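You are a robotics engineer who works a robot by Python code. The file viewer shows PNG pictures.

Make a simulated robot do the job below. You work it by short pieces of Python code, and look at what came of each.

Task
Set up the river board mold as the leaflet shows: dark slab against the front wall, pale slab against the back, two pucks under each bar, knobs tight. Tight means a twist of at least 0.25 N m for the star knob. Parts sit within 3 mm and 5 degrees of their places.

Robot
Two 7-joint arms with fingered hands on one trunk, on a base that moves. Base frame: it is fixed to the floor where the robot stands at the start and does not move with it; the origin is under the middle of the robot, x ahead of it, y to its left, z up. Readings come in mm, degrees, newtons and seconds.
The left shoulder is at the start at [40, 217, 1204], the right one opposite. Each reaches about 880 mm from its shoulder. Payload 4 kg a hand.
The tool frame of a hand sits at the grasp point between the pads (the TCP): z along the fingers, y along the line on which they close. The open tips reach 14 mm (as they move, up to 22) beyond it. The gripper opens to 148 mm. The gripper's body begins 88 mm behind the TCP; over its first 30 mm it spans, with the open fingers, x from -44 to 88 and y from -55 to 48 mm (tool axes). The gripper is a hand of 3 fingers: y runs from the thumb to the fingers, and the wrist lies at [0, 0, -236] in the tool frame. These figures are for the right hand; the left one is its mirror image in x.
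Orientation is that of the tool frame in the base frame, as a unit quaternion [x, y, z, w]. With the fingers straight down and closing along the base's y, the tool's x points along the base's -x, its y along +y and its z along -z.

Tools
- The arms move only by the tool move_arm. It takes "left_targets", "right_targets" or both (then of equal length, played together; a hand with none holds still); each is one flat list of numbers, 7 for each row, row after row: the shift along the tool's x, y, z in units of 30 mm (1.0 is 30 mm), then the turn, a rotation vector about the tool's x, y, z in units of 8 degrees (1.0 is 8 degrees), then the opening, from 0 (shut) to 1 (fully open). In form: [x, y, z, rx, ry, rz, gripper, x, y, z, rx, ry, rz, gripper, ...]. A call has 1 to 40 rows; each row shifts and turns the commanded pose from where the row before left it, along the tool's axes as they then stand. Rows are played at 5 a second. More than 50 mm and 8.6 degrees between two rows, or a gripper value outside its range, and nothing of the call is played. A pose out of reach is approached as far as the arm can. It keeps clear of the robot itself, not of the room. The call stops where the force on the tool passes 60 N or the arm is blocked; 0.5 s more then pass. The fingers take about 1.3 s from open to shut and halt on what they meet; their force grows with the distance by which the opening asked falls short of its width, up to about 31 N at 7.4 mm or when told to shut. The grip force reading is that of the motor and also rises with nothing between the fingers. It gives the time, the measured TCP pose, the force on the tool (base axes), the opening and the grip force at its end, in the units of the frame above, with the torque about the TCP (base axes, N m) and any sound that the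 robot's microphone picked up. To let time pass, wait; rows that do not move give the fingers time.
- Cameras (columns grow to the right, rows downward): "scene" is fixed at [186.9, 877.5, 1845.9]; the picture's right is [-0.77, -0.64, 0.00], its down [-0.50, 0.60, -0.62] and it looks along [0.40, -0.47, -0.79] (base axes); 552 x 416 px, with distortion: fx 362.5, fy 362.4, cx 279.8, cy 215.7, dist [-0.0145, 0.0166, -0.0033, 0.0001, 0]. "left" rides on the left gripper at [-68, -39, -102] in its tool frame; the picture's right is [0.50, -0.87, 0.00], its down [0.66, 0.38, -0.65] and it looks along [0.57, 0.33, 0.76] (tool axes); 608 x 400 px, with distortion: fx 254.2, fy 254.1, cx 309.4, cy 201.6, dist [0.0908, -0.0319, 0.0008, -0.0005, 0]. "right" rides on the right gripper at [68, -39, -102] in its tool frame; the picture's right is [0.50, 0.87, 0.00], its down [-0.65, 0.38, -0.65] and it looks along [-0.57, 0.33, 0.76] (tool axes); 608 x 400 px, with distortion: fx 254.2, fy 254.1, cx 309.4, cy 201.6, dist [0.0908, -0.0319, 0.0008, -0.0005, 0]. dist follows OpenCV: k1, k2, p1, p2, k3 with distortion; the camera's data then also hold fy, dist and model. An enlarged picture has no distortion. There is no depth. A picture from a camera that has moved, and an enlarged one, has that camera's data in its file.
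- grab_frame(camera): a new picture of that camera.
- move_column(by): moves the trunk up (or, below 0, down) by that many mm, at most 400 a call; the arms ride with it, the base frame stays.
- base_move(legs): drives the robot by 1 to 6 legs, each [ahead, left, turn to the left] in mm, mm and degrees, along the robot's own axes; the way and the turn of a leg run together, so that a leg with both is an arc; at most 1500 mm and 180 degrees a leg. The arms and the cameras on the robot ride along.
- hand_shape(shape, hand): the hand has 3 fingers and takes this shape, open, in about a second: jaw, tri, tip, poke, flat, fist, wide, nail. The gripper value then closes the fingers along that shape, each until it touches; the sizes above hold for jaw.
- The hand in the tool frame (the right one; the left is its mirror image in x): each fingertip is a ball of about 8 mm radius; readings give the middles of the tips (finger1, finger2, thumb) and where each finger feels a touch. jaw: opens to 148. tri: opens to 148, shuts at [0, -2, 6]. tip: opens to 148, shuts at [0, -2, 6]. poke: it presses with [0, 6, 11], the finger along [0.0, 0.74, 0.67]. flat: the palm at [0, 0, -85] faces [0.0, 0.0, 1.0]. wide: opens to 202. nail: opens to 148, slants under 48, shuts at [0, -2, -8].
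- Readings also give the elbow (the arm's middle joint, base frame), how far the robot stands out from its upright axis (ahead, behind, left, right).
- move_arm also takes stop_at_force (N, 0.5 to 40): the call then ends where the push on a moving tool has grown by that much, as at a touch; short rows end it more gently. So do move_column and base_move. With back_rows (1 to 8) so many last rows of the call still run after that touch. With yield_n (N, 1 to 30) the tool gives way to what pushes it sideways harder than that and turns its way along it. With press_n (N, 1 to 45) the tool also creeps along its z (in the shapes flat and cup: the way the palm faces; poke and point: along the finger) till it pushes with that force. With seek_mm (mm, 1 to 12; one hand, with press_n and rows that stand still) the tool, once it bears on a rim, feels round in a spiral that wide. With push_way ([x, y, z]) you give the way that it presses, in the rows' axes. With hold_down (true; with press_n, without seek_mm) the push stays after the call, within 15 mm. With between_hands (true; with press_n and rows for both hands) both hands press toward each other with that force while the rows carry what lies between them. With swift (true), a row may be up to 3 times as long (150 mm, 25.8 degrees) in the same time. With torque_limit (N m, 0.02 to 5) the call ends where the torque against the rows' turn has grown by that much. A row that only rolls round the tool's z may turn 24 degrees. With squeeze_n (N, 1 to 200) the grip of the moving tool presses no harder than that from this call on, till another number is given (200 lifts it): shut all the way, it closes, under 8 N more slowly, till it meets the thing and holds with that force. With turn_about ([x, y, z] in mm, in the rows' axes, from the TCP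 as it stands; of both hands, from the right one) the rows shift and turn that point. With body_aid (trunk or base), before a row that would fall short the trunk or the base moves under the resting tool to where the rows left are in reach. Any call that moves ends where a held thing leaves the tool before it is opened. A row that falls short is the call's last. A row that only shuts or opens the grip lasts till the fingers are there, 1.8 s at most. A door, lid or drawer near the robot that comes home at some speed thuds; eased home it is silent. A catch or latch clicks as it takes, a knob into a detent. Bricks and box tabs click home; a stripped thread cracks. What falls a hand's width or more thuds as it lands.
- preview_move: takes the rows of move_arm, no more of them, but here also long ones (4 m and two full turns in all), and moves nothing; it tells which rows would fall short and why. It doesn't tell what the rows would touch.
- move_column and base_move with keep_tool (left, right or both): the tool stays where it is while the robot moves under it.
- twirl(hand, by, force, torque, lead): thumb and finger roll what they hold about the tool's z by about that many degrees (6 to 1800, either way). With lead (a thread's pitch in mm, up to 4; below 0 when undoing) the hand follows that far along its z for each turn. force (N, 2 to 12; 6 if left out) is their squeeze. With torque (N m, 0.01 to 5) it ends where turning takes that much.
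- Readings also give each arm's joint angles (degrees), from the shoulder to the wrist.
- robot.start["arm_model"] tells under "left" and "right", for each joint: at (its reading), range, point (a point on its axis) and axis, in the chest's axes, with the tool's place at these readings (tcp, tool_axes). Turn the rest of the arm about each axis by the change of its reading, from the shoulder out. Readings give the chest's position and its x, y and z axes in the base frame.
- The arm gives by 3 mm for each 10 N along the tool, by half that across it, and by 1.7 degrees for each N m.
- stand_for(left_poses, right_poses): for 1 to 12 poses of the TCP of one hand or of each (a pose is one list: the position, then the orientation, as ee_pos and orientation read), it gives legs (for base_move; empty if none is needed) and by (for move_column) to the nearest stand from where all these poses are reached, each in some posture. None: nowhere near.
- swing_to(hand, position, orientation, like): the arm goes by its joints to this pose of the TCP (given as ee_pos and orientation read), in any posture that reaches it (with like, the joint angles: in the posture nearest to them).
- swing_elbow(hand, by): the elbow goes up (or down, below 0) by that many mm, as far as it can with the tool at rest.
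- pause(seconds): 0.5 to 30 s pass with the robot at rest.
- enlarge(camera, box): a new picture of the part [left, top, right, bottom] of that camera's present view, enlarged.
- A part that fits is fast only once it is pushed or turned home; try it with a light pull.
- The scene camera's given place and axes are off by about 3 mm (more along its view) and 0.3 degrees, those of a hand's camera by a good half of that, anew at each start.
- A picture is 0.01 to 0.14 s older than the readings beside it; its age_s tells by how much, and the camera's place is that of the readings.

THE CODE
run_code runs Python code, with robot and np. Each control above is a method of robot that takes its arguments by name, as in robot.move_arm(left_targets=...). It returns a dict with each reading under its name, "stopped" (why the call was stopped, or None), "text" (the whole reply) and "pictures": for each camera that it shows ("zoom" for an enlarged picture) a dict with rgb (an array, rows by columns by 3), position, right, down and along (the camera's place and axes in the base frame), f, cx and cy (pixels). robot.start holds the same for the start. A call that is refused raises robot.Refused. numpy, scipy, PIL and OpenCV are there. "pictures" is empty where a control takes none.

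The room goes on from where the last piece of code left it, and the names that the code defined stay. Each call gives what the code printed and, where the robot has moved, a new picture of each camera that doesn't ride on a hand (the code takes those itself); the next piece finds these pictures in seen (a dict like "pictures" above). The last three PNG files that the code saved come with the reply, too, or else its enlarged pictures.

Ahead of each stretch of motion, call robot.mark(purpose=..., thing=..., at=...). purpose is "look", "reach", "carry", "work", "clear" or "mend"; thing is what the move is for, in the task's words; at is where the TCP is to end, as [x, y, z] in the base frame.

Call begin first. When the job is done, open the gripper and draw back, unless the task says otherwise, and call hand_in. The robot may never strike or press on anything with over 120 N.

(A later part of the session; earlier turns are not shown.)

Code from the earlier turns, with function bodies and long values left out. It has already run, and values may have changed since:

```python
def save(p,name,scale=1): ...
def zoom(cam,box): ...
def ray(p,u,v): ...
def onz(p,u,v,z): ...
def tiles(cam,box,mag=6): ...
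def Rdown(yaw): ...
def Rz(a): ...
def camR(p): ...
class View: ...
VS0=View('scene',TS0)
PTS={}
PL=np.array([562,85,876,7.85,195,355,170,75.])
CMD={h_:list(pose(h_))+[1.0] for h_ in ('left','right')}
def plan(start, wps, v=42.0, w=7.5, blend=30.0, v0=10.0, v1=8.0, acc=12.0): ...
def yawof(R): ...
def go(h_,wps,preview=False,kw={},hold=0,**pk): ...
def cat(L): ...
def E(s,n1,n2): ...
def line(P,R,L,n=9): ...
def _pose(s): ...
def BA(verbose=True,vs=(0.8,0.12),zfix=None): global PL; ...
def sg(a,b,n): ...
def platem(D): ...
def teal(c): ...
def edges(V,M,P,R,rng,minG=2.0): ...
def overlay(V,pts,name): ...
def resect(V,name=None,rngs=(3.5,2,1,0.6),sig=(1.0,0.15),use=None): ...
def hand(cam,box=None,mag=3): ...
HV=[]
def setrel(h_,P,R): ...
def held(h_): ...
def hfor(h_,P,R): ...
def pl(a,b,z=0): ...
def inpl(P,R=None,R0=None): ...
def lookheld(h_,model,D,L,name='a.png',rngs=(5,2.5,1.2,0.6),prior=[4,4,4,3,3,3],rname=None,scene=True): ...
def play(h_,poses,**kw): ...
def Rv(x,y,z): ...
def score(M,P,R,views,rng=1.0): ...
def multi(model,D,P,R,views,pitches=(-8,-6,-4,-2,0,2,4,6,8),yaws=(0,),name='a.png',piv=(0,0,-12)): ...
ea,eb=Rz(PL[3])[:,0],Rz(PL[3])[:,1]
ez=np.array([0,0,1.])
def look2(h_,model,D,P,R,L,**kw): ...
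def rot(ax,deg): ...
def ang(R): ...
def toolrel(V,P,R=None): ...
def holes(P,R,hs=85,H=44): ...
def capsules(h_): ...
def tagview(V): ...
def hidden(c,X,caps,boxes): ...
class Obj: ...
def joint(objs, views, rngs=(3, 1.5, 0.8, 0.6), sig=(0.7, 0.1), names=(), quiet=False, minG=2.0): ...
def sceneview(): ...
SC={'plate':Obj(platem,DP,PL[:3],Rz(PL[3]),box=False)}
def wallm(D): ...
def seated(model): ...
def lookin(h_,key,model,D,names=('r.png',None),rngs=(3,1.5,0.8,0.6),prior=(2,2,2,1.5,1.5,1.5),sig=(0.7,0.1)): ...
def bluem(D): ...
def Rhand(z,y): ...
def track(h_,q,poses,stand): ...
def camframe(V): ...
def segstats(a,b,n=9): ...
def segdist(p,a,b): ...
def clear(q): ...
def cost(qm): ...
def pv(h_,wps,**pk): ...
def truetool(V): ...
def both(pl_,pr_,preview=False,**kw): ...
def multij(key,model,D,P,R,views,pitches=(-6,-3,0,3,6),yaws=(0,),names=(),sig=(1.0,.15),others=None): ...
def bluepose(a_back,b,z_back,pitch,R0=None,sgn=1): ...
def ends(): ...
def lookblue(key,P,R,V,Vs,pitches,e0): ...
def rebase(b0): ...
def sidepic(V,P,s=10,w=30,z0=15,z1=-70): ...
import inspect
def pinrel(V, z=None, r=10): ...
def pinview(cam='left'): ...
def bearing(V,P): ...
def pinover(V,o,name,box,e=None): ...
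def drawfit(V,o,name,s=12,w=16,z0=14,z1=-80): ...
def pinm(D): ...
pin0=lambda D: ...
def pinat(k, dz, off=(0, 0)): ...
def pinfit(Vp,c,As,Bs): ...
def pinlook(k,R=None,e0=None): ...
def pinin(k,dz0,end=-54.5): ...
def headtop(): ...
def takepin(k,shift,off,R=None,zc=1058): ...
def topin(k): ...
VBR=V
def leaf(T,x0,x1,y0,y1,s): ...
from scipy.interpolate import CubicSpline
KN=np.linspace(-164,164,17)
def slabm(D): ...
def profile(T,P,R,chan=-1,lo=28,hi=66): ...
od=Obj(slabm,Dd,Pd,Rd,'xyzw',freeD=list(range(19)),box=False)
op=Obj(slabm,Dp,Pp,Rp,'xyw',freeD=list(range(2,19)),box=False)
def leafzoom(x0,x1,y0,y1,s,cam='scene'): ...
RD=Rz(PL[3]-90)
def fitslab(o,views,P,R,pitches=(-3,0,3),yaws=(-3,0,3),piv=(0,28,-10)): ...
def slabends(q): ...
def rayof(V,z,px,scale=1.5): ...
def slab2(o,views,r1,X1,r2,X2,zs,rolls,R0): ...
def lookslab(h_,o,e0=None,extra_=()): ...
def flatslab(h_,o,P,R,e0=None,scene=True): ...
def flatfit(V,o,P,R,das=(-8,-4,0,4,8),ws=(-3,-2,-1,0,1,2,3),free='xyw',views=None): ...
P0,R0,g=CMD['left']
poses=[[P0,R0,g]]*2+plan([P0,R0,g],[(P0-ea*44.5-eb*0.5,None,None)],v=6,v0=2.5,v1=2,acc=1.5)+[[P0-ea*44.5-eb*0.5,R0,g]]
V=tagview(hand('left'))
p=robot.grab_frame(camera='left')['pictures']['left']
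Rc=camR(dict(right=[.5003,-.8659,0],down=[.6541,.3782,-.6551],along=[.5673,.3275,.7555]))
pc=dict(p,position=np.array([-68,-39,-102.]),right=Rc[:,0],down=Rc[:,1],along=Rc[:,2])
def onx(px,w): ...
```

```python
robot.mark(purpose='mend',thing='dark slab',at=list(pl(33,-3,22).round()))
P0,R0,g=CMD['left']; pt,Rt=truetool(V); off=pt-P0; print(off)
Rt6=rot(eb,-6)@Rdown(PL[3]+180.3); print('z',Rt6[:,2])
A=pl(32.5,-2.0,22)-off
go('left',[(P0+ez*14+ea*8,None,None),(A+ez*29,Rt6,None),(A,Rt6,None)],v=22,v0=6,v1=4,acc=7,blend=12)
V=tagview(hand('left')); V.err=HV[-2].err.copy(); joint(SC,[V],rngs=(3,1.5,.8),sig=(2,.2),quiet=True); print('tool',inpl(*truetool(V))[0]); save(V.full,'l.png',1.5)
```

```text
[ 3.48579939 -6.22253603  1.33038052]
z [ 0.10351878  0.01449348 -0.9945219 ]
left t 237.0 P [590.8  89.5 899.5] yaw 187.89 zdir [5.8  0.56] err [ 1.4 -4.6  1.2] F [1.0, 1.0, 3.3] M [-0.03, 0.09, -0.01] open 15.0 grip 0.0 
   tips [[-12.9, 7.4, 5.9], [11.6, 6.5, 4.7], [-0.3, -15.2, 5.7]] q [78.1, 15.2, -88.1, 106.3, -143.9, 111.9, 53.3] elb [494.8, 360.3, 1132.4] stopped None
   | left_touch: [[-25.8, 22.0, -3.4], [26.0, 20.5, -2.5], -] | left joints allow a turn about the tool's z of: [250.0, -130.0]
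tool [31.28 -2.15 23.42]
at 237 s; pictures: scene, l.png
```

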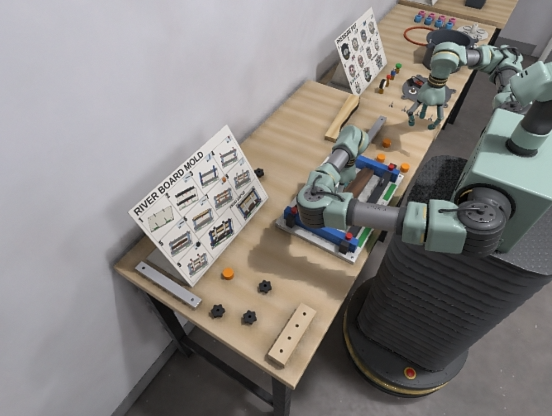

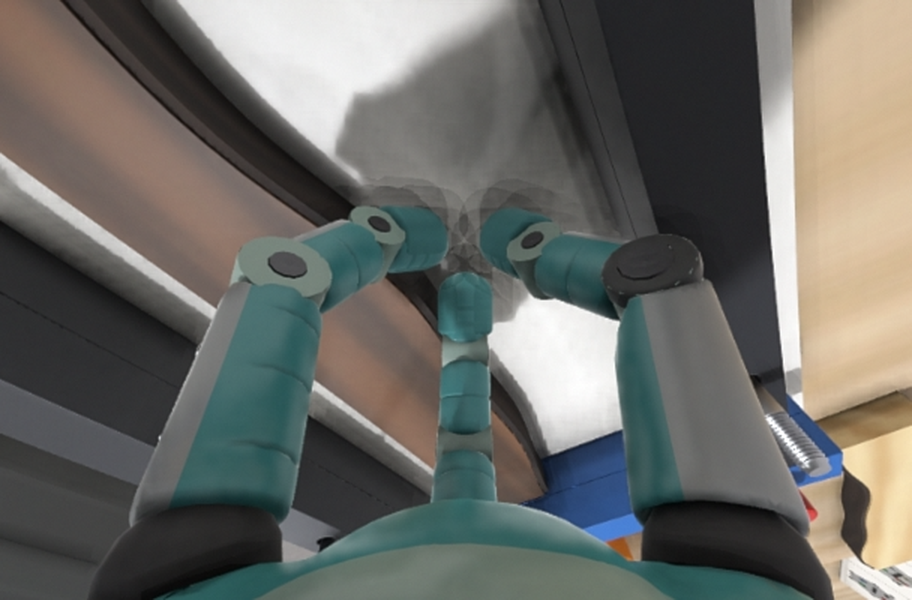

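```python
robot.mark(purpose='work',thing='dark slab',at=list(pl(-14,-3,24).round()))
P0,R0,g=CMD['left']; Rb=rot(eb,4)@Rdown(PL[3]+180.3)
poses=[]
for d in list(np.arange(3,44,4.))+[45,47,49,51,53]:
    f=min(1,d/22); poses.append([P0-ea*d+ez*2.0*min(1,d/7),rot(eb,-6+10*f)@Rdown(PL[3]+180.3),g])
r=play('left',poses,stop_at_force=8)
V=tagview(hand('left')); V.err=HV[-2].err.copy(); joint(SC,[V],rngs=(3,1.5,.8),sig=(2,.2),quiet=True); print('tool',inpl(*truetool(V))[0])
q=flatfit(V,od,pl(-80,0,22),RD,das=(-4,0,4,8),ws=(-2,-1,0,1,2))
```

```text
left t 240.9 P [545.6  82.8 901.3] yaw 188.27 zdir [-3.36 -0.73] err [ 0.7 -5.   1. ] F [8.6, 1.7, 1.9] M [0.01, 0.02, 0.06] open 13.8 grip 0.1 
   tips [[-12.9, 7.4, 5.9], [12.4, 6.1, 5.7], [-0.3, -15.2, 5.7]] q [76.8, 15.2, -86.1, 108.1, -137.0, 115.0, 53.8] elb [492.2, 361.0, 1124.0] stopped stopped in row 16 (left hand): the force on the tool changed by as much as was asked; the commanded pose now lies on the row's line, as far along as the tool got
   | left_touch: [[-19.4, 18.0, 1.5], [18.6, 16.7, 3.5], -] | left joints allow a turn about the tool's z of: [240.0, -140.0] | stopped in row 16 (left hand): the force on the tool changed by as much as was asked; the commanded pose now lies on the row's line, as far along as the tool got
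tool [-12.71  -1.62  25.5 ]
63.8 [-84.21   0.47  22.  ] [-89.82   0.     0.  ]
63.8 [-84.22   0.47  22.  ] [-89.82   0.     0.  ]
63.8 [-84.22   0.48  22.  ] [-89.82   0.     0.  ]
63.8 [-84.22   0.48  22.  ] [-89.82   0.     0.  ]
d [-84.23   0.48  22.  ] [-89.81   0.     0.  ]  sd [0.17 0.04 0.03]
  view err [] [('l', 'd', 67, 64)]
 end -1 [[-84.77, 164.48, 0.0], [-41.8, 164.62, 0.0]]
 end 1 [[-83.69, -163.52, 0.0], [-44.51, -163.39, 0.0]]
at 241 s; pictures: scene, l.png
```

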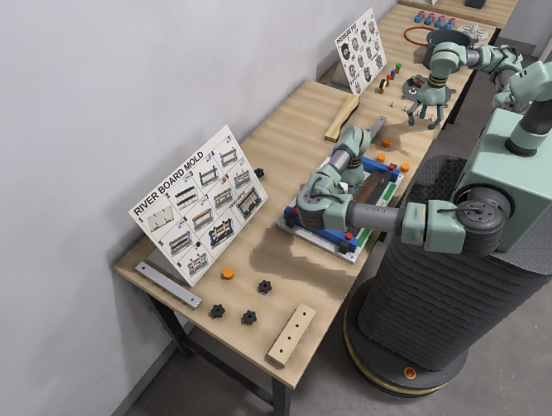

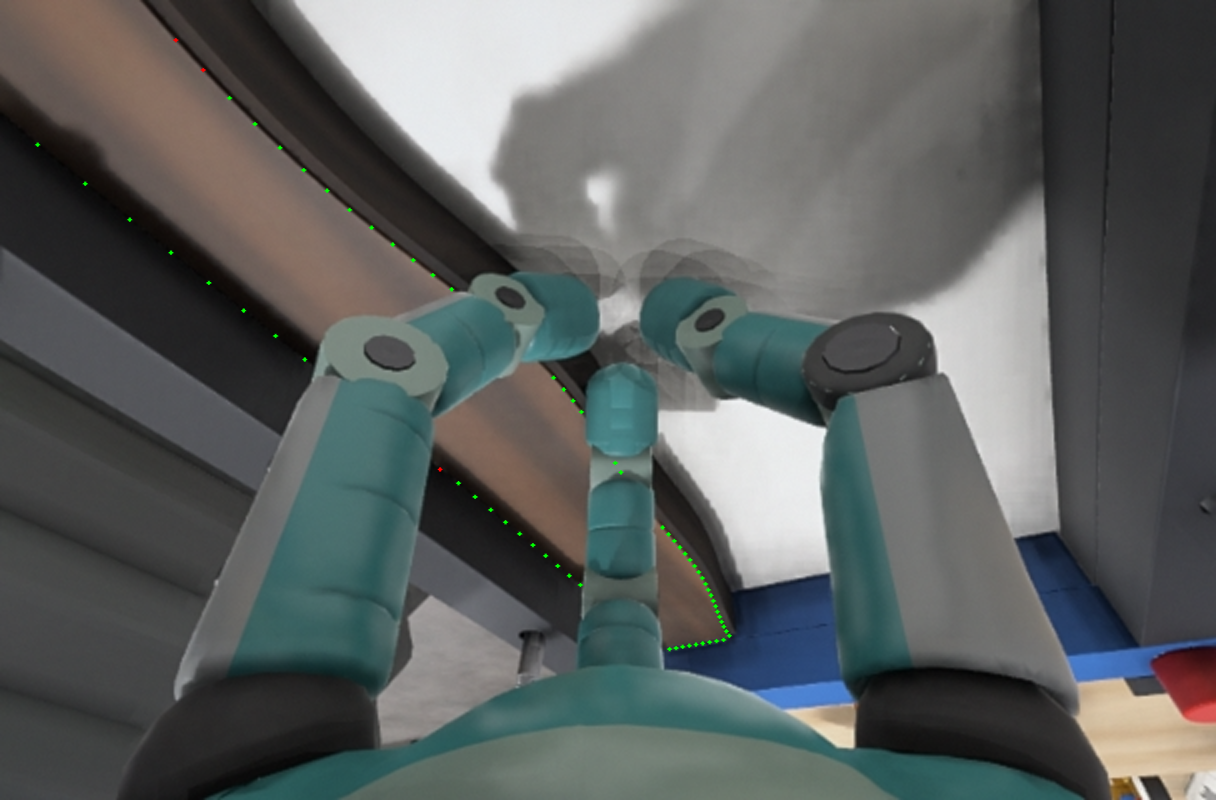

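```python
od.P,od.R=q.P.copy(),q.R.copy(); od.free=''; od.freeD=[]; SC['dark']=od
S_=robot.grab_frame(camera='scene')['pictures']['scene']
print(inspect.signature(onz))
for px in((715,190),(775,128)):
    o_,d=ray(S_,px[0]/2,px[1]/2); print((o_+d*(860-o_[2])/d[2]).round())
o_,d=ray(S_,334,40); print((o_+d*(1115-o_[2])/d[2]).round())
Gp=op.P+op.R@np.array([-5,39,-3.]); Rgp=Rdown(yawof(op.R)); print(Gp)
P0,R0,g=CMD['left']; pL=np.array(PTS['pL']); RL=Rdown(248)
tl=pL-[4,-4.5,0]+[0,0,45]
wl=[(P0+ea*7+ez*12,None,None),(P0+ez*115+ea*5,Rdown(195),None),(tl+[-5,-20,85],RL,48/148),(tl,RL,48/148)]
pl_=plan(CMD['left'],wl,v=44,v0=6,v1=6,acc=10,blend=35)
wr=[(Gp+[-30,5,120],Rgp,98/148),(Gp+[0,0,35],Rgp,98/148)]
pr_=plan(CMD['right'],wr,v=30,v0=6,v1=6,acc=8,blend=45)
print(len(pl_),len(pr_)); both(pl_,pr_,preview=True)
print(pv('right',wr+[(Gp-[0,0,4],Rgp,None)]))
z=zoom('scene',[300,60,400,150]); save(z,'s.png',1.6)
```

```text
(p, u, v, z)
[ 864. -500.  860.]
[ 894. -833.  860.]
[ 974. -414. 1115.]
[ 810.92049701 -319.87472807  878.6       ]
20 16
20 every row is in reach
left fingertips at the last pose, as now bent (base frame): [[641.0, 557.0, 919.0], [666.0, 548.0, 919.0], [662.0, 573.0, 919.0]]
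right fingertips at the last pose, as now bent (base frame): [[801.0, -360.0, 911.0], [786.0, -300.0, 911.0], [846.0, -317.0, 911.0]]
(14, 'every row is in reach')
at 241 s; pictures: scene, s.png
```

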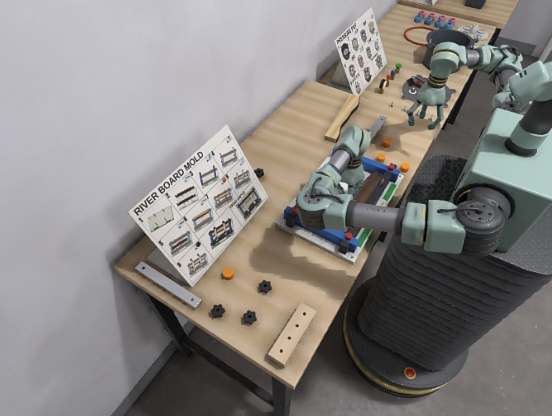

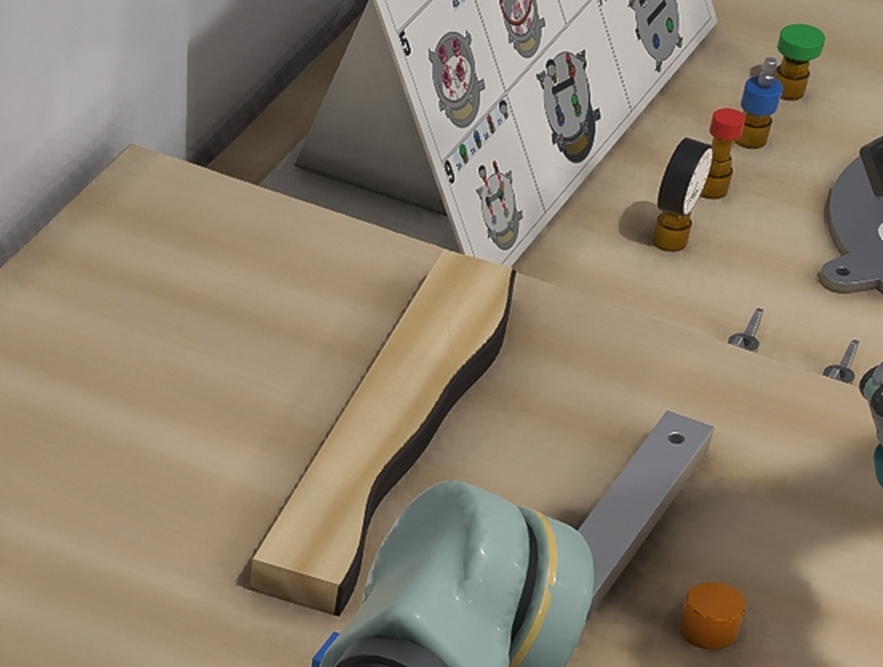

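```python
robot.mark(purpose='reach',thing='pale slab',at=list(Gp.round()))
pr_=[list(CMD['right'])]*4+pr_
both(pl_,pr_)
VS=sceneview()
V=tagview(hand('right')); V.err=np.array([v.err for v in HV if v.cam=='right'][-2]); print(V.err)
VSp=tagview(View('scene',tiles('scene',[318,88,372,150],6)))
op.free='xyzw'; op.freeD=list(range(2,19)); op.prior=np.array([4,4,1,3,3,3.])
joint(dict(SC,p=op),[V,VS,VS0,VBR],rngs=(4,2.5,1.2,.7),sig=(2,.2),names=('l.png','s.png'))
pt,Rt=truetool(V); print('true-cmd',pt-CMD['right'][0],'slab in tool',toolrel(V,op.P),yawof(Rt)-yawof(op.R),op.P)
```

```text
left t 246.5 P [656.8 558.5 923.5] yaw 247.4 zdir [ 0.2  -0.16] err [ 2.5 -6.1 -2.2] F [-0.9, -0.5, 0.0] M [0.01, -0.03, -0.01] open 46.8 grip 0.0 
   tips [[-26.6, 15.4, 5.8], [27.2, 15.8, 6.6], [0.2, -32.7, 6.1]] q [81.4, 50.0, -80.6, 60.7, -130.8, 108.2, 34.4] elb [368.3, 538.5, 1166.2] stopped None
right t 246.5 P [ 810.2 -323.3  916.1] yaw 194.06 zdir [-0.04  0.32] err [-0.7 -3.4  2.5] F [0.3, 0.4, -0.5] M [0.03, -0.02, 0.01] open 97.3 grip 0.0 
   tips [[49.2, 28.3, 6.0], [-49.6, 27.5, 6.2], [-0.3, -57.7, 5.4]] q [76.7, 43.8, -69.2, 53.7, -141.9, 114.1, -35.2] elb [531.5, -375.8, 1147.8] stopped None
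   | left joints allow a turn about the tool's z of: [210.0, -150.0] | right joints allow a turn about the tool's z of: [210.0, -140.0]
[ 0.5335092   0.67165839  0.1322531   0.04774008 -0.09460931 -0.13112156]
p [ 230.11 -426.73    3.82] [96.68  0.    0.  ] [44.45 48.6  53.21 55.33 53.45 49.63 46.66 45.73 45.34 43.51 40.1  37.65 38.51 42.78 47.6  50.2  50.3 ] sd [0.16 0.06 0.16 0.02 0.46 0.2  0.18 0.17 0.14 0.14 0.12 0.11 0.11 0.11 0.11 0.11 0.12 0.13 0.12 0.12 0.25]
  view err [[-0.4, 1.11, -0.98, 0.1, 0.17, 0.12]] [('r', 'plate', 6, 5), ('r', 'back', 12, 11), ('r', 'blueR', 4, 3), ('r', 'p', 87, 87), ('s', 'plate', 98, 92), ('s', 'back', 100, 57), ('s', 'front', 104, 64), ('s', 'blueL', 99, 31), ('s', 'blueR', 101, 82), ('s', 'dark', 30, 10), ('s', 'p', 10, 10), ('s', 'plate', 97, 89), ('s', 'back', 14, 5), ('s', 'front', 10, 6), ('s', 'blueL', 1, 0), ('s', 'blueR', 31, 10), ('s', 'dark', 9, 5), ('s', 'p', 137, 102), ('l', 'plate', 8, 0), ('l', 'back', 22, 6), ('l', 'front', 27, 10), ('l', 'blueR', 51, 16), ('l', 'dark', 12, 12), ('l', 'p', 66, 53)]
true-cmd [-2.41872777 -3.03275753  3.59153795] slab in tool [ -7.73 -42.1   35.7 ] -0.8093839537893643 [ 847.49342093 -305.37413258  881.43181355]
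at 246 s; pictures: scene, l.png, s.png
```

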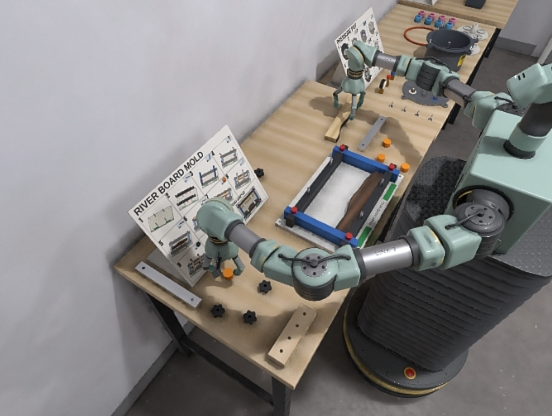

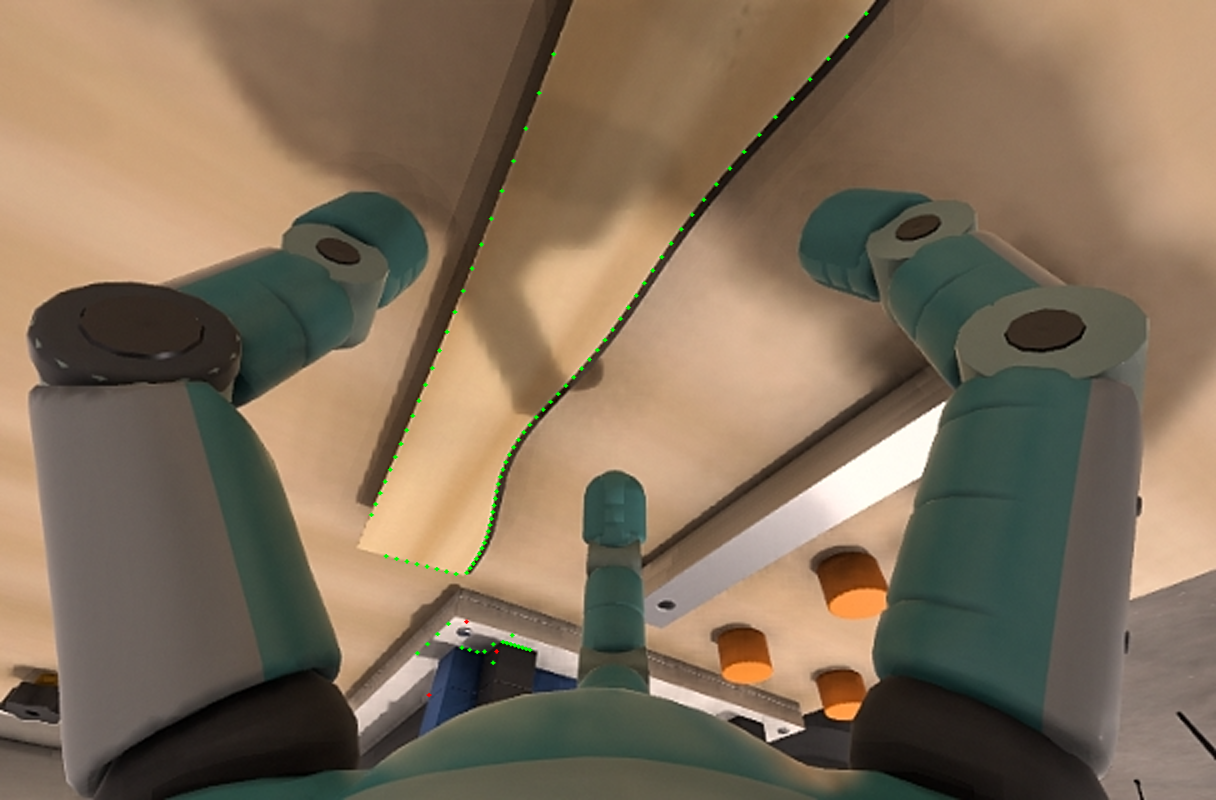

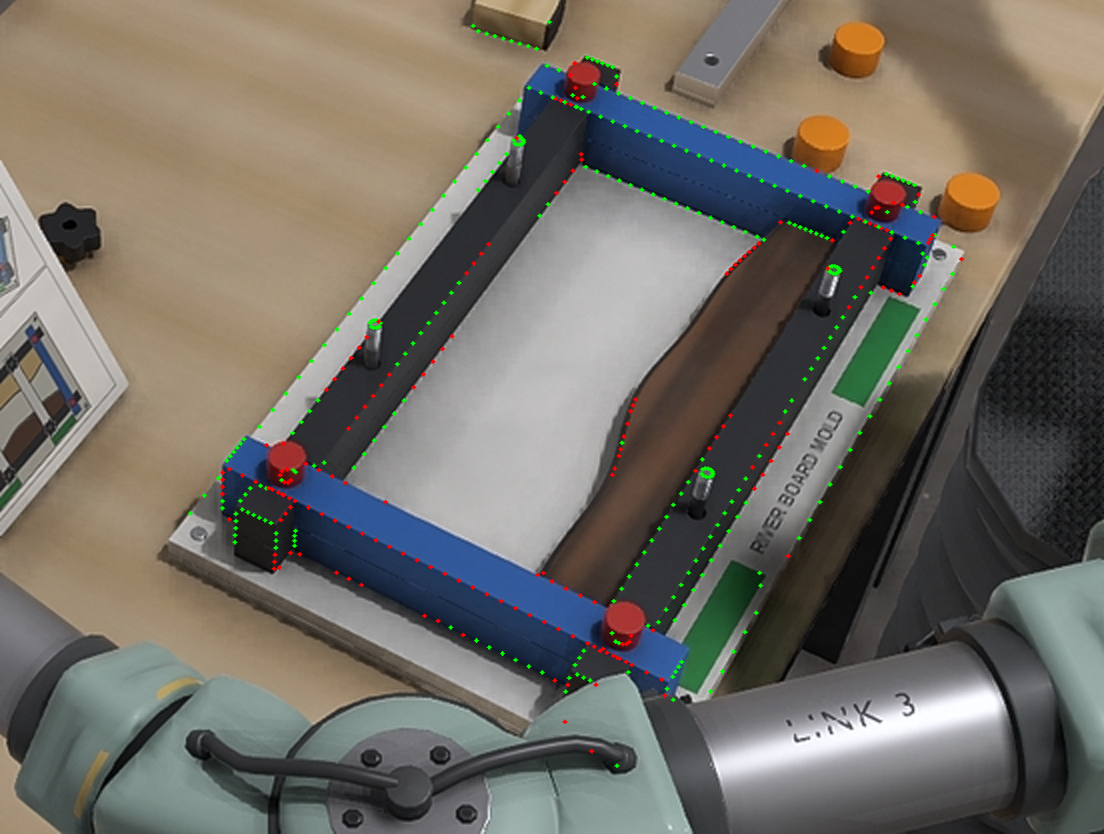

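```python
def refit(views):
    for k in('back','front','blueL','blueR'): SC[k].free='xyw'; SC[k].prior=np.array([1,1,1,1,1,.3])
    for k in ('dark','pale'):
        if k in SC: SC[k].free='xyw'; SC[k].prior=np.array([1,1,1,1,1,.3])
    joint(SC,views,rngs=(2,1.2,.7),sig=(2,.2))
    for k in SC: SC[k].free=''
refit([VS])
op.freeD=[]; op.free=''
rel=toolrel(V,op.P); P0,R0,g=CMD['right']; t=P0+Rt@(rel-np.array([-5,-39,-4.])); Rn=Rz(0.8)@R0
go('right',[(t+[0,0,20],Rn,g),(t,Rn,g)],v=16,v0=6,v1=4,acc=5)
play('right',[[t,Rn,0]]*4)
V=tagview(hand('right')); V.err=HV[-2].err.copy(); op.free='xyzrpw'; op.prior=np.array([3,3,2,1,.5,2.]); V.fixed=True
op=fitslab(op,[V],op.P,op.R,pitches=(0,),yaws=(-4,-2,0,2,4)); joint(dict(p=op),[V],rngs=(1,.6),names=('l.png',)); pt,Rt=truetool(V); print('true-cmd',pt-CMD['right'][0],'slab in tool',toolrel(V,op.P),yawof(Rt)-yawof(op.R))
```

```text
back [97.47 -0.27 43.4 ] [90.19  0.    0.  ]  sd [0.11 0.05 0.02]
front [-98.13   0.27  43.4 ] [89.96  0.    0.  ]  sd [0.12 0.04 0.02]
blueL [ -0.69 178.03  43.4 ] [-0.15  0.    0.  ]  sd [0.08 0.05 0.04]
blueR [  -0.35 -177.17   43.4 ] [-179.98    0.      0.  ]  sd [0.06 0.05 0.04]
dark [-83.02   0.96  22.  ] [-90.04   0.     0.  ]  sd [0.13 0.04 0.03]
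  view err [] [('s', 'plate', 98, 92), ('s', 'back', 146, 87), ('s', 'front', 132, 108), ('s', 'blueL', 119, 102), ('s', 'blueR', 130, 122), ('s', 'dark', 77, 77)]
right t 247.9 P [ 813.3 -320.7  876.1] yaw 194.54 zdir [-0.13  0.39] err [ 0.1 -4.2  2.2] F [-0.7, 0.5, -0.7] M [-0.03, 0.02, 0.02] open 97.3 grip 0.1 
   tips [[49.2, 28.3, 6.0], [-49.6, 27.5, 6.2], [-0.3, -57.7, 5.4]] q [72.9, 41.8, -68.1, 50.5, -141.0, 108.9, -34.5] elb [534.6, -364.1, 1127.2] stopped None
   | right joints allow a turn about the tool's z of: [210.0, -140.0]
right t 251.0 P [ 813.3 -320.6  876.4] yaw 194.38 zdir [-0.2  0.3] err [ 0.1 -4.1  2.5] F [-0.7, -1.0, 1.2] M [-0.01, 0.01, 0.0] open 55.3 grip 0.0 
   tips [[18.6, 14.0, 6.4], [-24.7, 13.8, 6.3], [0.0, -46.6, 6.1]] q [72.9, 41.8, -68.0, 50.5, -141.0, 108.9, -34.4] elb [531.4, -366.7, 1128.8] stopped None
   | left_mean force: [0.0, 0.0, -0.04] | right_mean force: [-0.29, -0.36, 0.0] | right_touch: [[19.2, 7.0, 6.6], -, [0.4, -41.2, 5.6]] | right joints allow a turn about the tool's z of: [210.0, -140.0]
64.9 [ 233.11 -425.8     7.77] [97.41  1.   -0.65]
63.8 [ 233.13 -426.      8.  ] [97.39  0.98 -0.88]
58.6 [ 234.56 -438.08   11.31] [97.42 -0.19 -3.08]
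p [ 232.98 -425.54   10.03] [97.43  1.05 -3.27]  sd [0.73 0.07 1.22 1.33 0.09 0.07]
  view err [] [('r', 'p', 52, 41)]
true-cmd [-1.74896948 -3.70043408  4.90950487] slab in tool [ -6.25 -41.55  -8.93] -1.0042018647934015
at 251 s; pictures: scene, l.png
```

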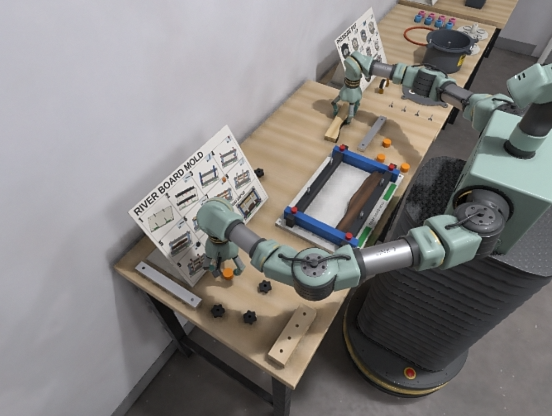

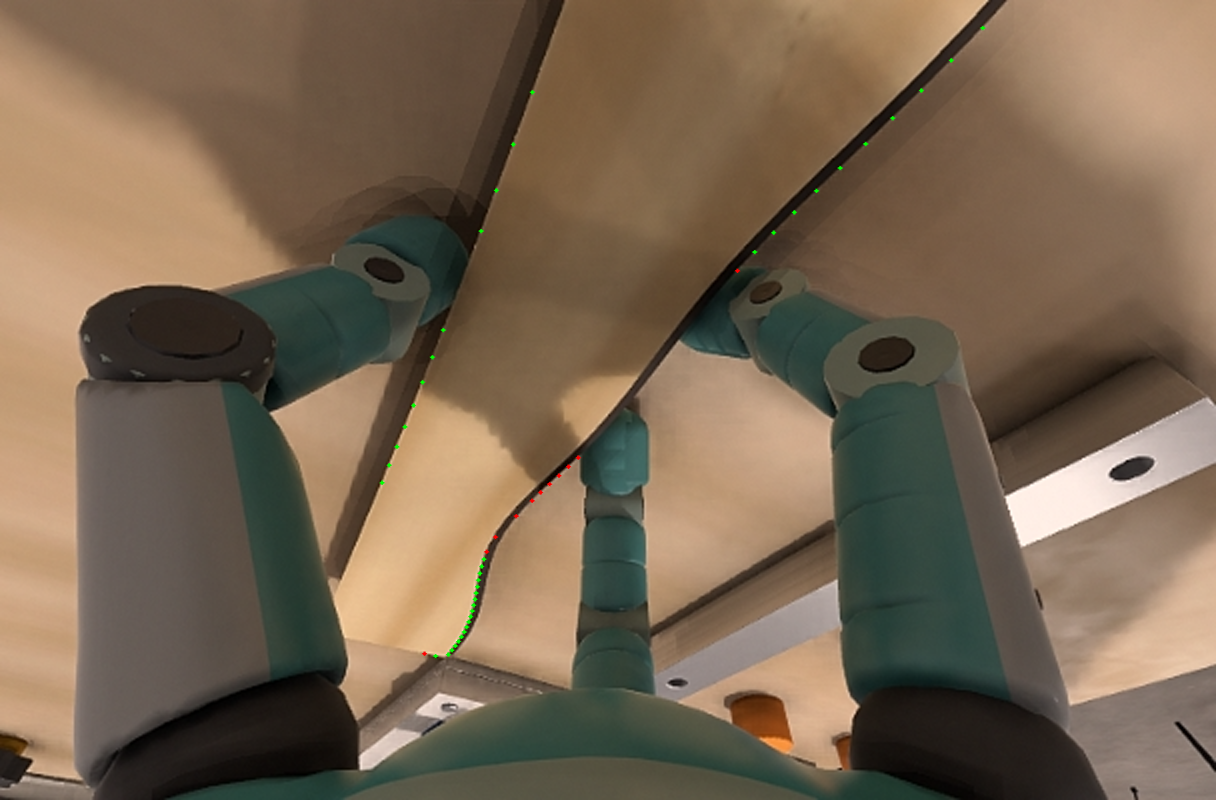

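```python
play('right',[[t,Rn,0]]*4)
def slabm(D):
    L,T=D[:2]; cs=CubicSpline(KN,D[2:]); up=[0,0,1]; o=[]; h=L/2
    o.append(E(sg([-h,0,0],[h,0,0],40),up,up)); o.append(E(sg([-h,0,-T],[h,0,-T],30),[0,-1,0],[0,-1,0]))
    for s in(-1,1):
        w=float(cs(s*164)); o.append(E(sg([s*h,1,0],[s*h,w-2,0],10),up,up)); o.append(E(sg([s*h,1,-T],[s*h,w-2,-T],8),[s,0,0],[s,0,0]))
        o.append(E(sg([s*h,0,-1],[s*h,0,-T+1],5),[s,0,0],[0,-1,0]))
    x=np.linspace(-161,161,70); t=np.stack([np.ones_like(x),cs(x,1),0*x],1); t/=np.linalg.norm(t,axis=1)[:,None]
    o.append(E((np.stack([x,cs(x),0*x],1),t,np.full(len(x),1.2)),up,up))
    o.append(E((np.stack([x,cs(x),0*x],1)+np.cross(ez,t)*BARK[0]-ez*BARK[1],t,np.full(len(x),1.2)),up,up))
    return cat(o)
BARK=[2.3,0.5]
V=tagview(hand('right')); V.err=HV[-2].err.copy(); V.fixed=True; V.occ=[]
z=zoom('right',[330,90,400,140]); save(z,'z.png',1.3)
op0=Obj(slabm,op.D,np.array([847.49,-305.37,881.43]),Rz(104.65),'xyw',box=False)
q=flatfit(V,op0,op0.P,op0.R,das=(-4,-2,0,2),ws=(-2,-1,0,1,2),free='xyzw'); pt,Rt=truetool(V); print('slab in tool',toolrel(V,q.P),yawof(Rt)-yawof(q.R))
```

```text
right t 252.4 P [ 813.7 -320.3  875.7] yaw 194.54 zdir [-0.2  0.3] err [ 0.5 -3.8  1.8] F [0.3, 0.2, 0.3] M [0.0, 0.01, 0.07] open 49.2 grip 30.6 
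   tips [[-0.4, 7.8, 3.1], [-11.9, 8.2, 0.2], [0.1, -49.5, 6.8]] q [72.8, 41.8, -68.0, 50.6, -140.9, 108.8, -34.6] elb [531.6, -367.6, 1126.9] stopped None
   | left_mean force: [0.18, -0.07, 0.02] | right_mean force: [-0.77, -0.51, 0.43] | right_touch: [[-3.9, 5.2, 2.7], -, [1.2, -45.3, 5.4]] | right joints allow a turn about the tool's z of: [210.0, -140.0]
71.7 [ 237.59 -428.23    6.72] [95.1  0.   0. ]
68.6 [ 236.44 -425.94    5.65] [95.83  0.    0.  ]
55.5 [ 237.66 -431.06    8.12] [97.05  0.    0.  ]
54.7 [ 235.83 -430.33    7.35] [95.08  0.    0.  ]
d [ 237.85 -429.43    7.2 ] [95.04  0.    0.  ]  sd [0.52 0.06 0.2  0.03]
  view err [] [('r', 'd', 78, 46)]
 end -1 [[252.25, -592.8, -14.8], [205.98, -596.87, -14.8]]
 end 1 [[223.45, -266.06, -14.8], [171.35, -270.65, -14.8]]
slab in tool [ -0.37 -45.78  -7.65] 1.5241965213863296
at 252 s; pictures: scene, z.png, l.png
```

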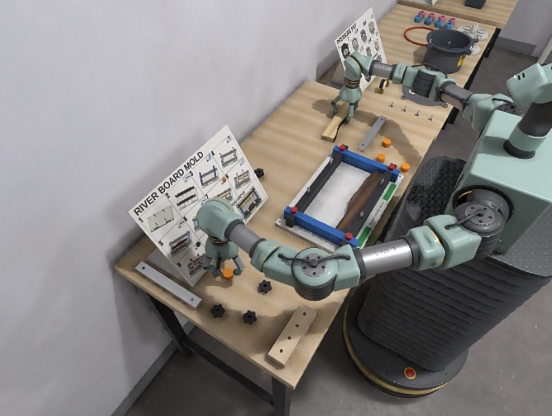

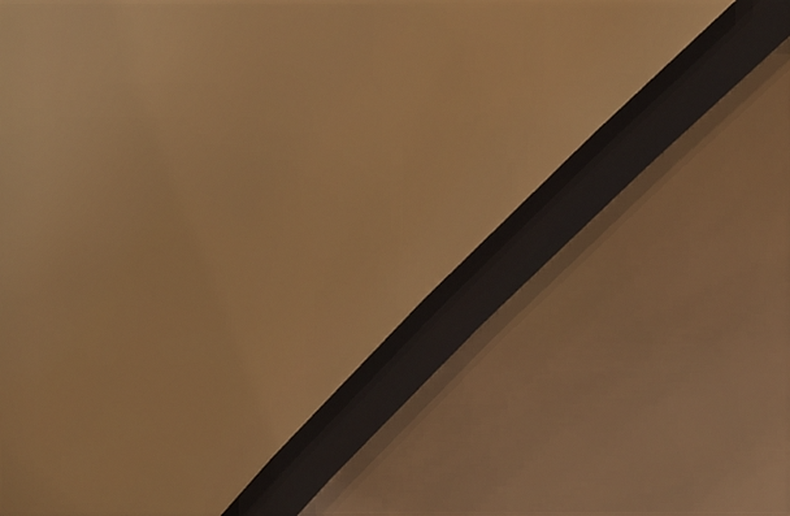

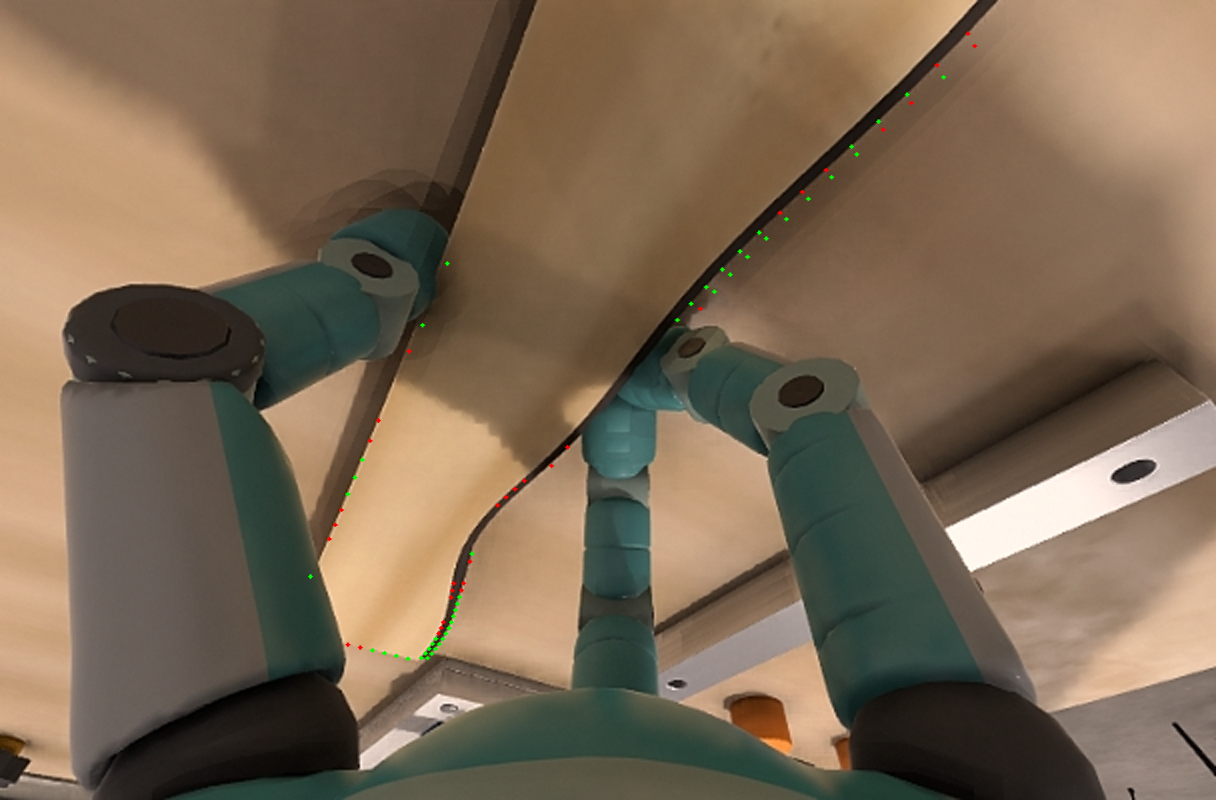

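```python
BARK=[2.2,0.3]
P=pt+Rt@np.array([-5,-46,-4.]); 
q=flatfit(V,op0,P,Rz(104.65),das=(-2,-1,0,1),ws=(-3,-2,-1,0,1),free='xyw'); print('slab in tool',toolrel(V,q.P),yawof(Rt)-yawof(q.R))
q=flatfit(V,op0,q.P,q.R,das=(0,),ws=(0,),free='xyzrpw'); print('slab in tool',toolrel(V,q.P),yawof(Rt)-yawof(q.R))
```

```text
108.1 [ 237.77 -420.51    3.55] [95.94  0.    0.  ]
107.9 [ 237.78 -420.49    3.55] [95.94  0.    0.  ]
107.7 [ 237.78 -420.52    3.55] [95.93  0.    0.  ]
107.1 [ 237.78 -420.52    3.55] [95.94  0.    0.  ]
d [ 237.78 -420.4     3.55] [95.95  0.    0.  ]  sd [0.25 0.03 0.03]
  view err [] [('r', 'd', 117, 65)]
 end -1 [[254.77, -583.52, -18.45], [208.57, -588.33, -18.45]]
 end 1 [[220.79, -257.28, -18.45], [168.77, -262.7, -18.45]]
slab in tool [ -9.35 -46.74  -4.  ] 0.616061631481017
113.6 [ 238.46 -422.72    3.42] [95.94  0.05  2.09]
d [ 238.48 -422.87    3.27] [95.92  0.03  2.35]  sd [0.38 0.05 0.36 0.57 0.06 0.03]
  view err [] [('r', 'd', 116, 91)]
 end -1 [[254.51, -586.1, -18.64], [208.34, -590.89, -16.73]]
 end 1 [[220.67, -259.85, -18.8], [168.69, -265.24, -16.65]]
slab in tool [ -6.81 -47.15  -3.72] 0.6413637537484647
at 252 s; pictures: l.png
```

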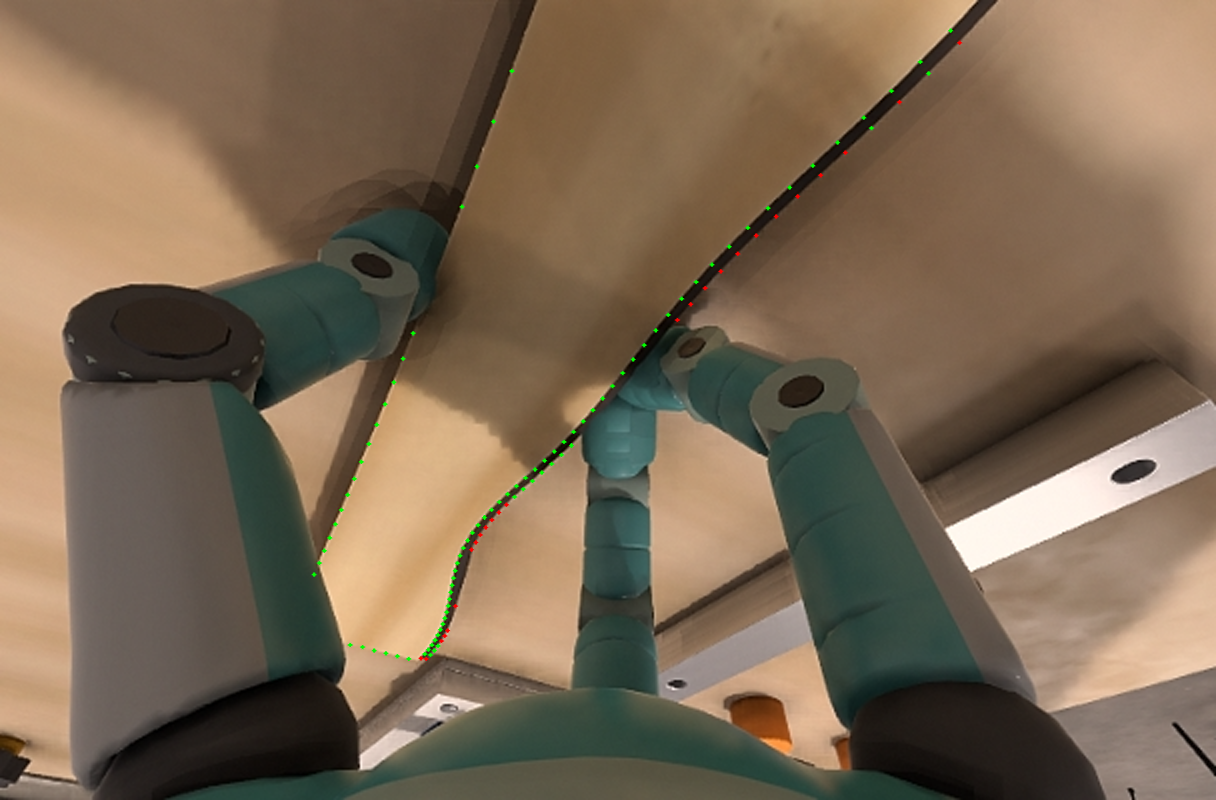

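```python
BARK=[3.6,0.5]; op=q; setrel('right',op.P,op.R); RPa=Rz(PL[3]+90)
P0=CMD['right'][0].copy(); Pc,Rc=hfor('right',pl(55,0.4,80),RPa)
w=[(P0+[-5,5,128],None,0),(Pc+[0,0,50],Rc,0),(Pc,Rc,0)]
print(Pc,yawof(Rc),pv('right',w,v=36,w=6,v0=5,v1=5,acc=7,blend=35))
robot.mark(purpose='carry',thing='pale slab',at=list((Pc-[0,0,58]).round()))
go('right',w,v=36,w=6,v0=5,v1=5,acc=7,blend=35,hold=2)
V=tagview(hand('right')); V.err=HV[-2].err.copy(); VS=sceneview(); save(V.full,'l.png',2)
z=zoom('scene',[262,135,412,270]); save(z,'s.png',1.8)
```

```text
rel [ -4.32 -44.8   -6.99]
[571.71569259  81.68620184 948.80199989] 189.58060510424934 (23, 'every row is in reach')
right t 258.5 P [576.5  79.2 952.1] yaw 189.01 zdir [2.24 0.5 ] err [ 4.8 -2.5  3.3] F [0.1, 0.1, -1.9] M [0.01, 0.08, 0.0] open 47.2 grip 30.5 
   tips [[-0.9, 7.0, 3.6], [-9.3, 8.3, 1.4], [-0.4, -49.3, 5.2]] q [79.9, 15.1, -79.1, 108.8, -143.5, 125.4, 47.2] elb [587.1, -203.9, 1142.6] stopped None
   | left_mean force: [0.22, 0.05, 0.1] | right_mean force: [0.33, -0.12, -2.21] | right_touch: [[-1.7, 3.8, 3.9], -, [0.6, -45.4, 5.1]] | right joints allow a turn about the tool's z of: [140.0, -240.0]
at 259 s; pictures: scene, l.png, s.png
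```

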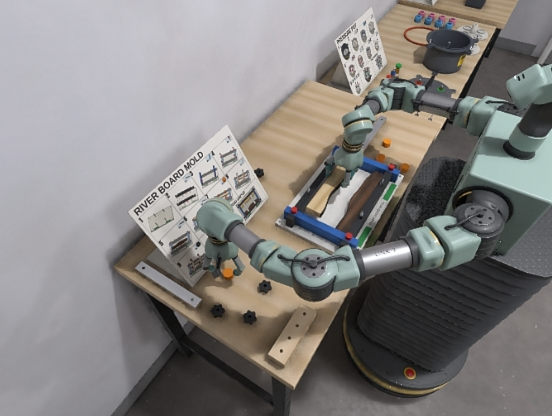

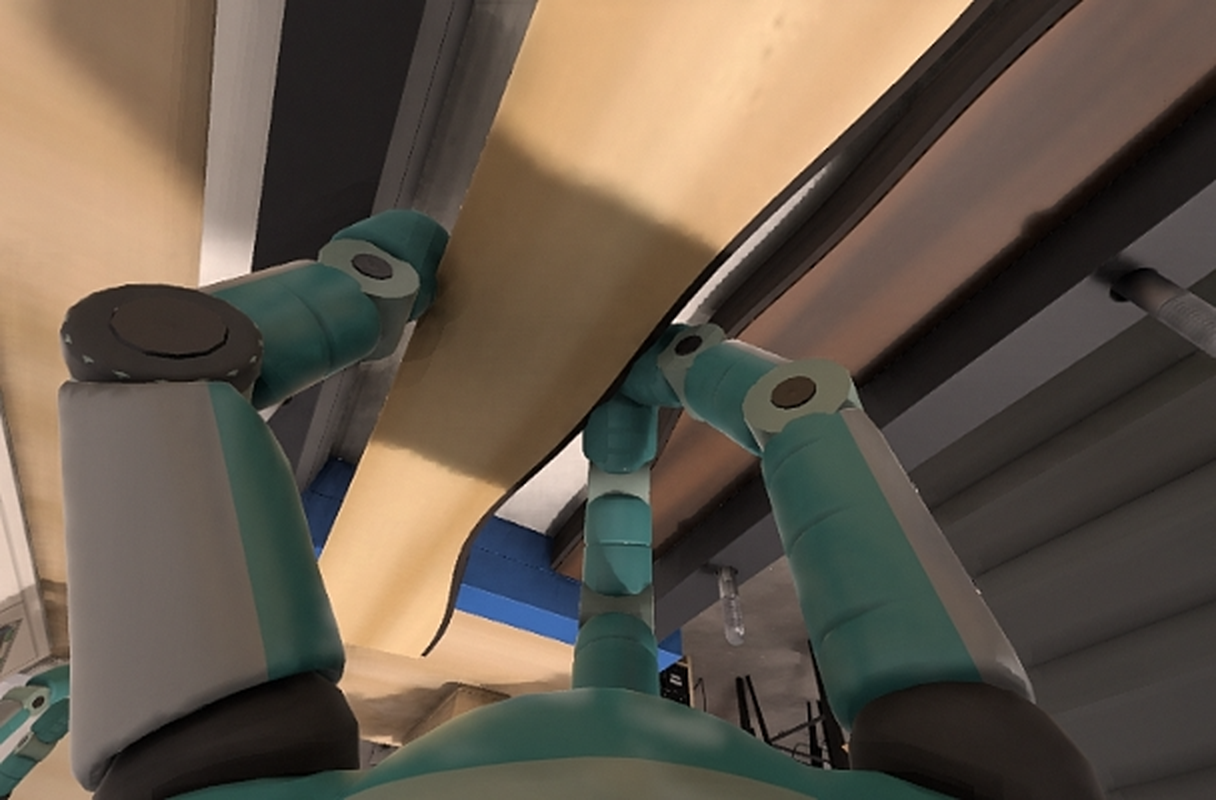

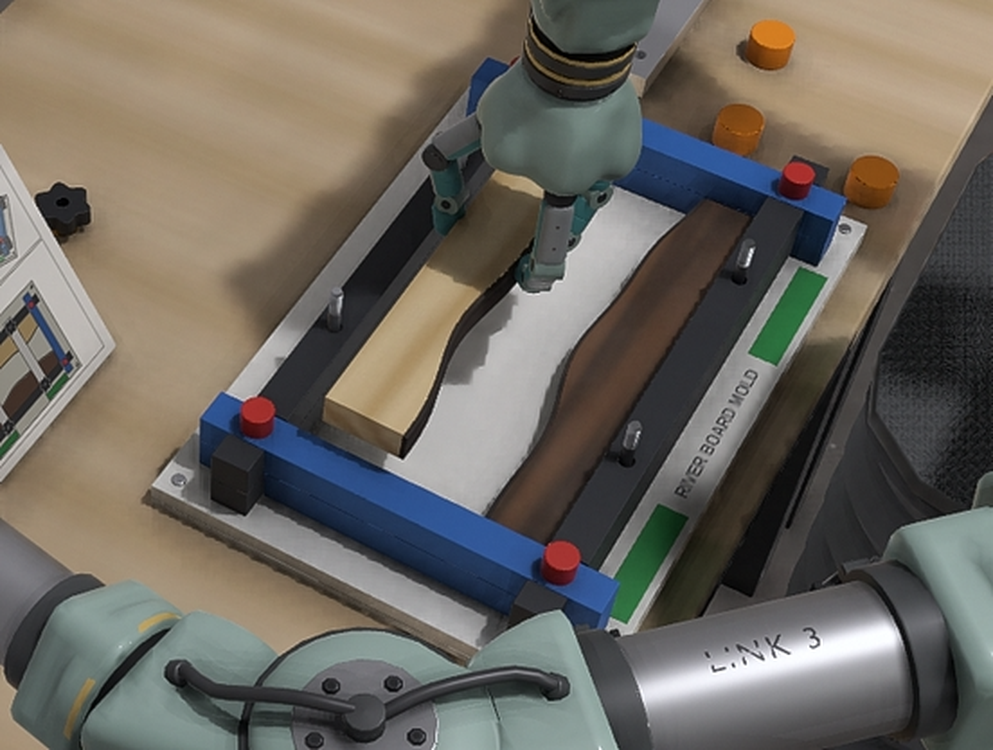

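```python
relp=np.array([-6.81,-47.15,-3.72]); Vg=HV[-2]; Rrel=truetool(Vg)[1].T@op.R
joint({k:SC[k] for k in SC if k!='dark'},[V],rngs=(4,2,1),sig=(2,.2),quiet=True); pt,Rt=truetool(V); print(V.err)
V.fixed=True; occ=V.occ; V.occ=[]
q=fitslab(op,[V,VS],pt+Rt@relp,Rt@Rrel,pitches=(-1.5,0,1.5),yaws=(-1.5,0,1.5),piv=(-5,22,-10)); V.fixed=False; V.occ=occ
od.free='xyw'; od.P=pl(-85,0.5,22)
joint(dict(SC,p=q),[V,VS],rngs=(1.5,1,.6),sig=(2,.2),names=('l.png','s.png')); od.free=''; slabends(q); print(toolrel(V,q.P))
```

```text
[-0.1180128  -0.66740339  0.76899929 -0.08510041  0.01788611  0.01787177]
195.4 [61.15  1.04 81.61] [90.24 -0.12 -2.07]
195.4 [61.14  1.15 81.58] [90.25 -0.19 -2.03]
194.9 [61.14  1.26 81.53] [90.26 -0.25 -1.93]
dark [-85.71   0.73  22.  ] [-89.99   0.     0.  ]  sd [0.15 0.04 0.03]
p [60.75  1.5  82.56] [90.22 -0.07 -2.48]  sd [0.16 0.06 0.25 0.31 0.07 0.03]
  view err [[-0.24, 0.77, 1.0, 0.14, 0.03, 0.0]] [('r', 'plate', 15, 7), ('r', 'back', 17, 12), ('r', 'front', 21, 10), ('r', 'blueL', 24, 21), ('r', 'dark', 50, 36), ('r', 'p', 81, 69), ('s', 'plate', 83, 81), ('s', 'back', 71, 50), ('s', 'front', 118, 105), ('s', 'blueL', 119, 103), ('s', 'blueR', 71, 64), ('s', 'dark', 76, 74), ('s', 'p', 99, 78)]
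 end -1 [[62.34, -162.47, 60.37], [15.93, -162.65, 58.35]]
 end 1 [[61.06, 165.53, 60.79], [8.81, 165.33, 58.53]]
[ -6.71 -47.15  -4.28]
at 259 s; pictures: l.png, s.png
```

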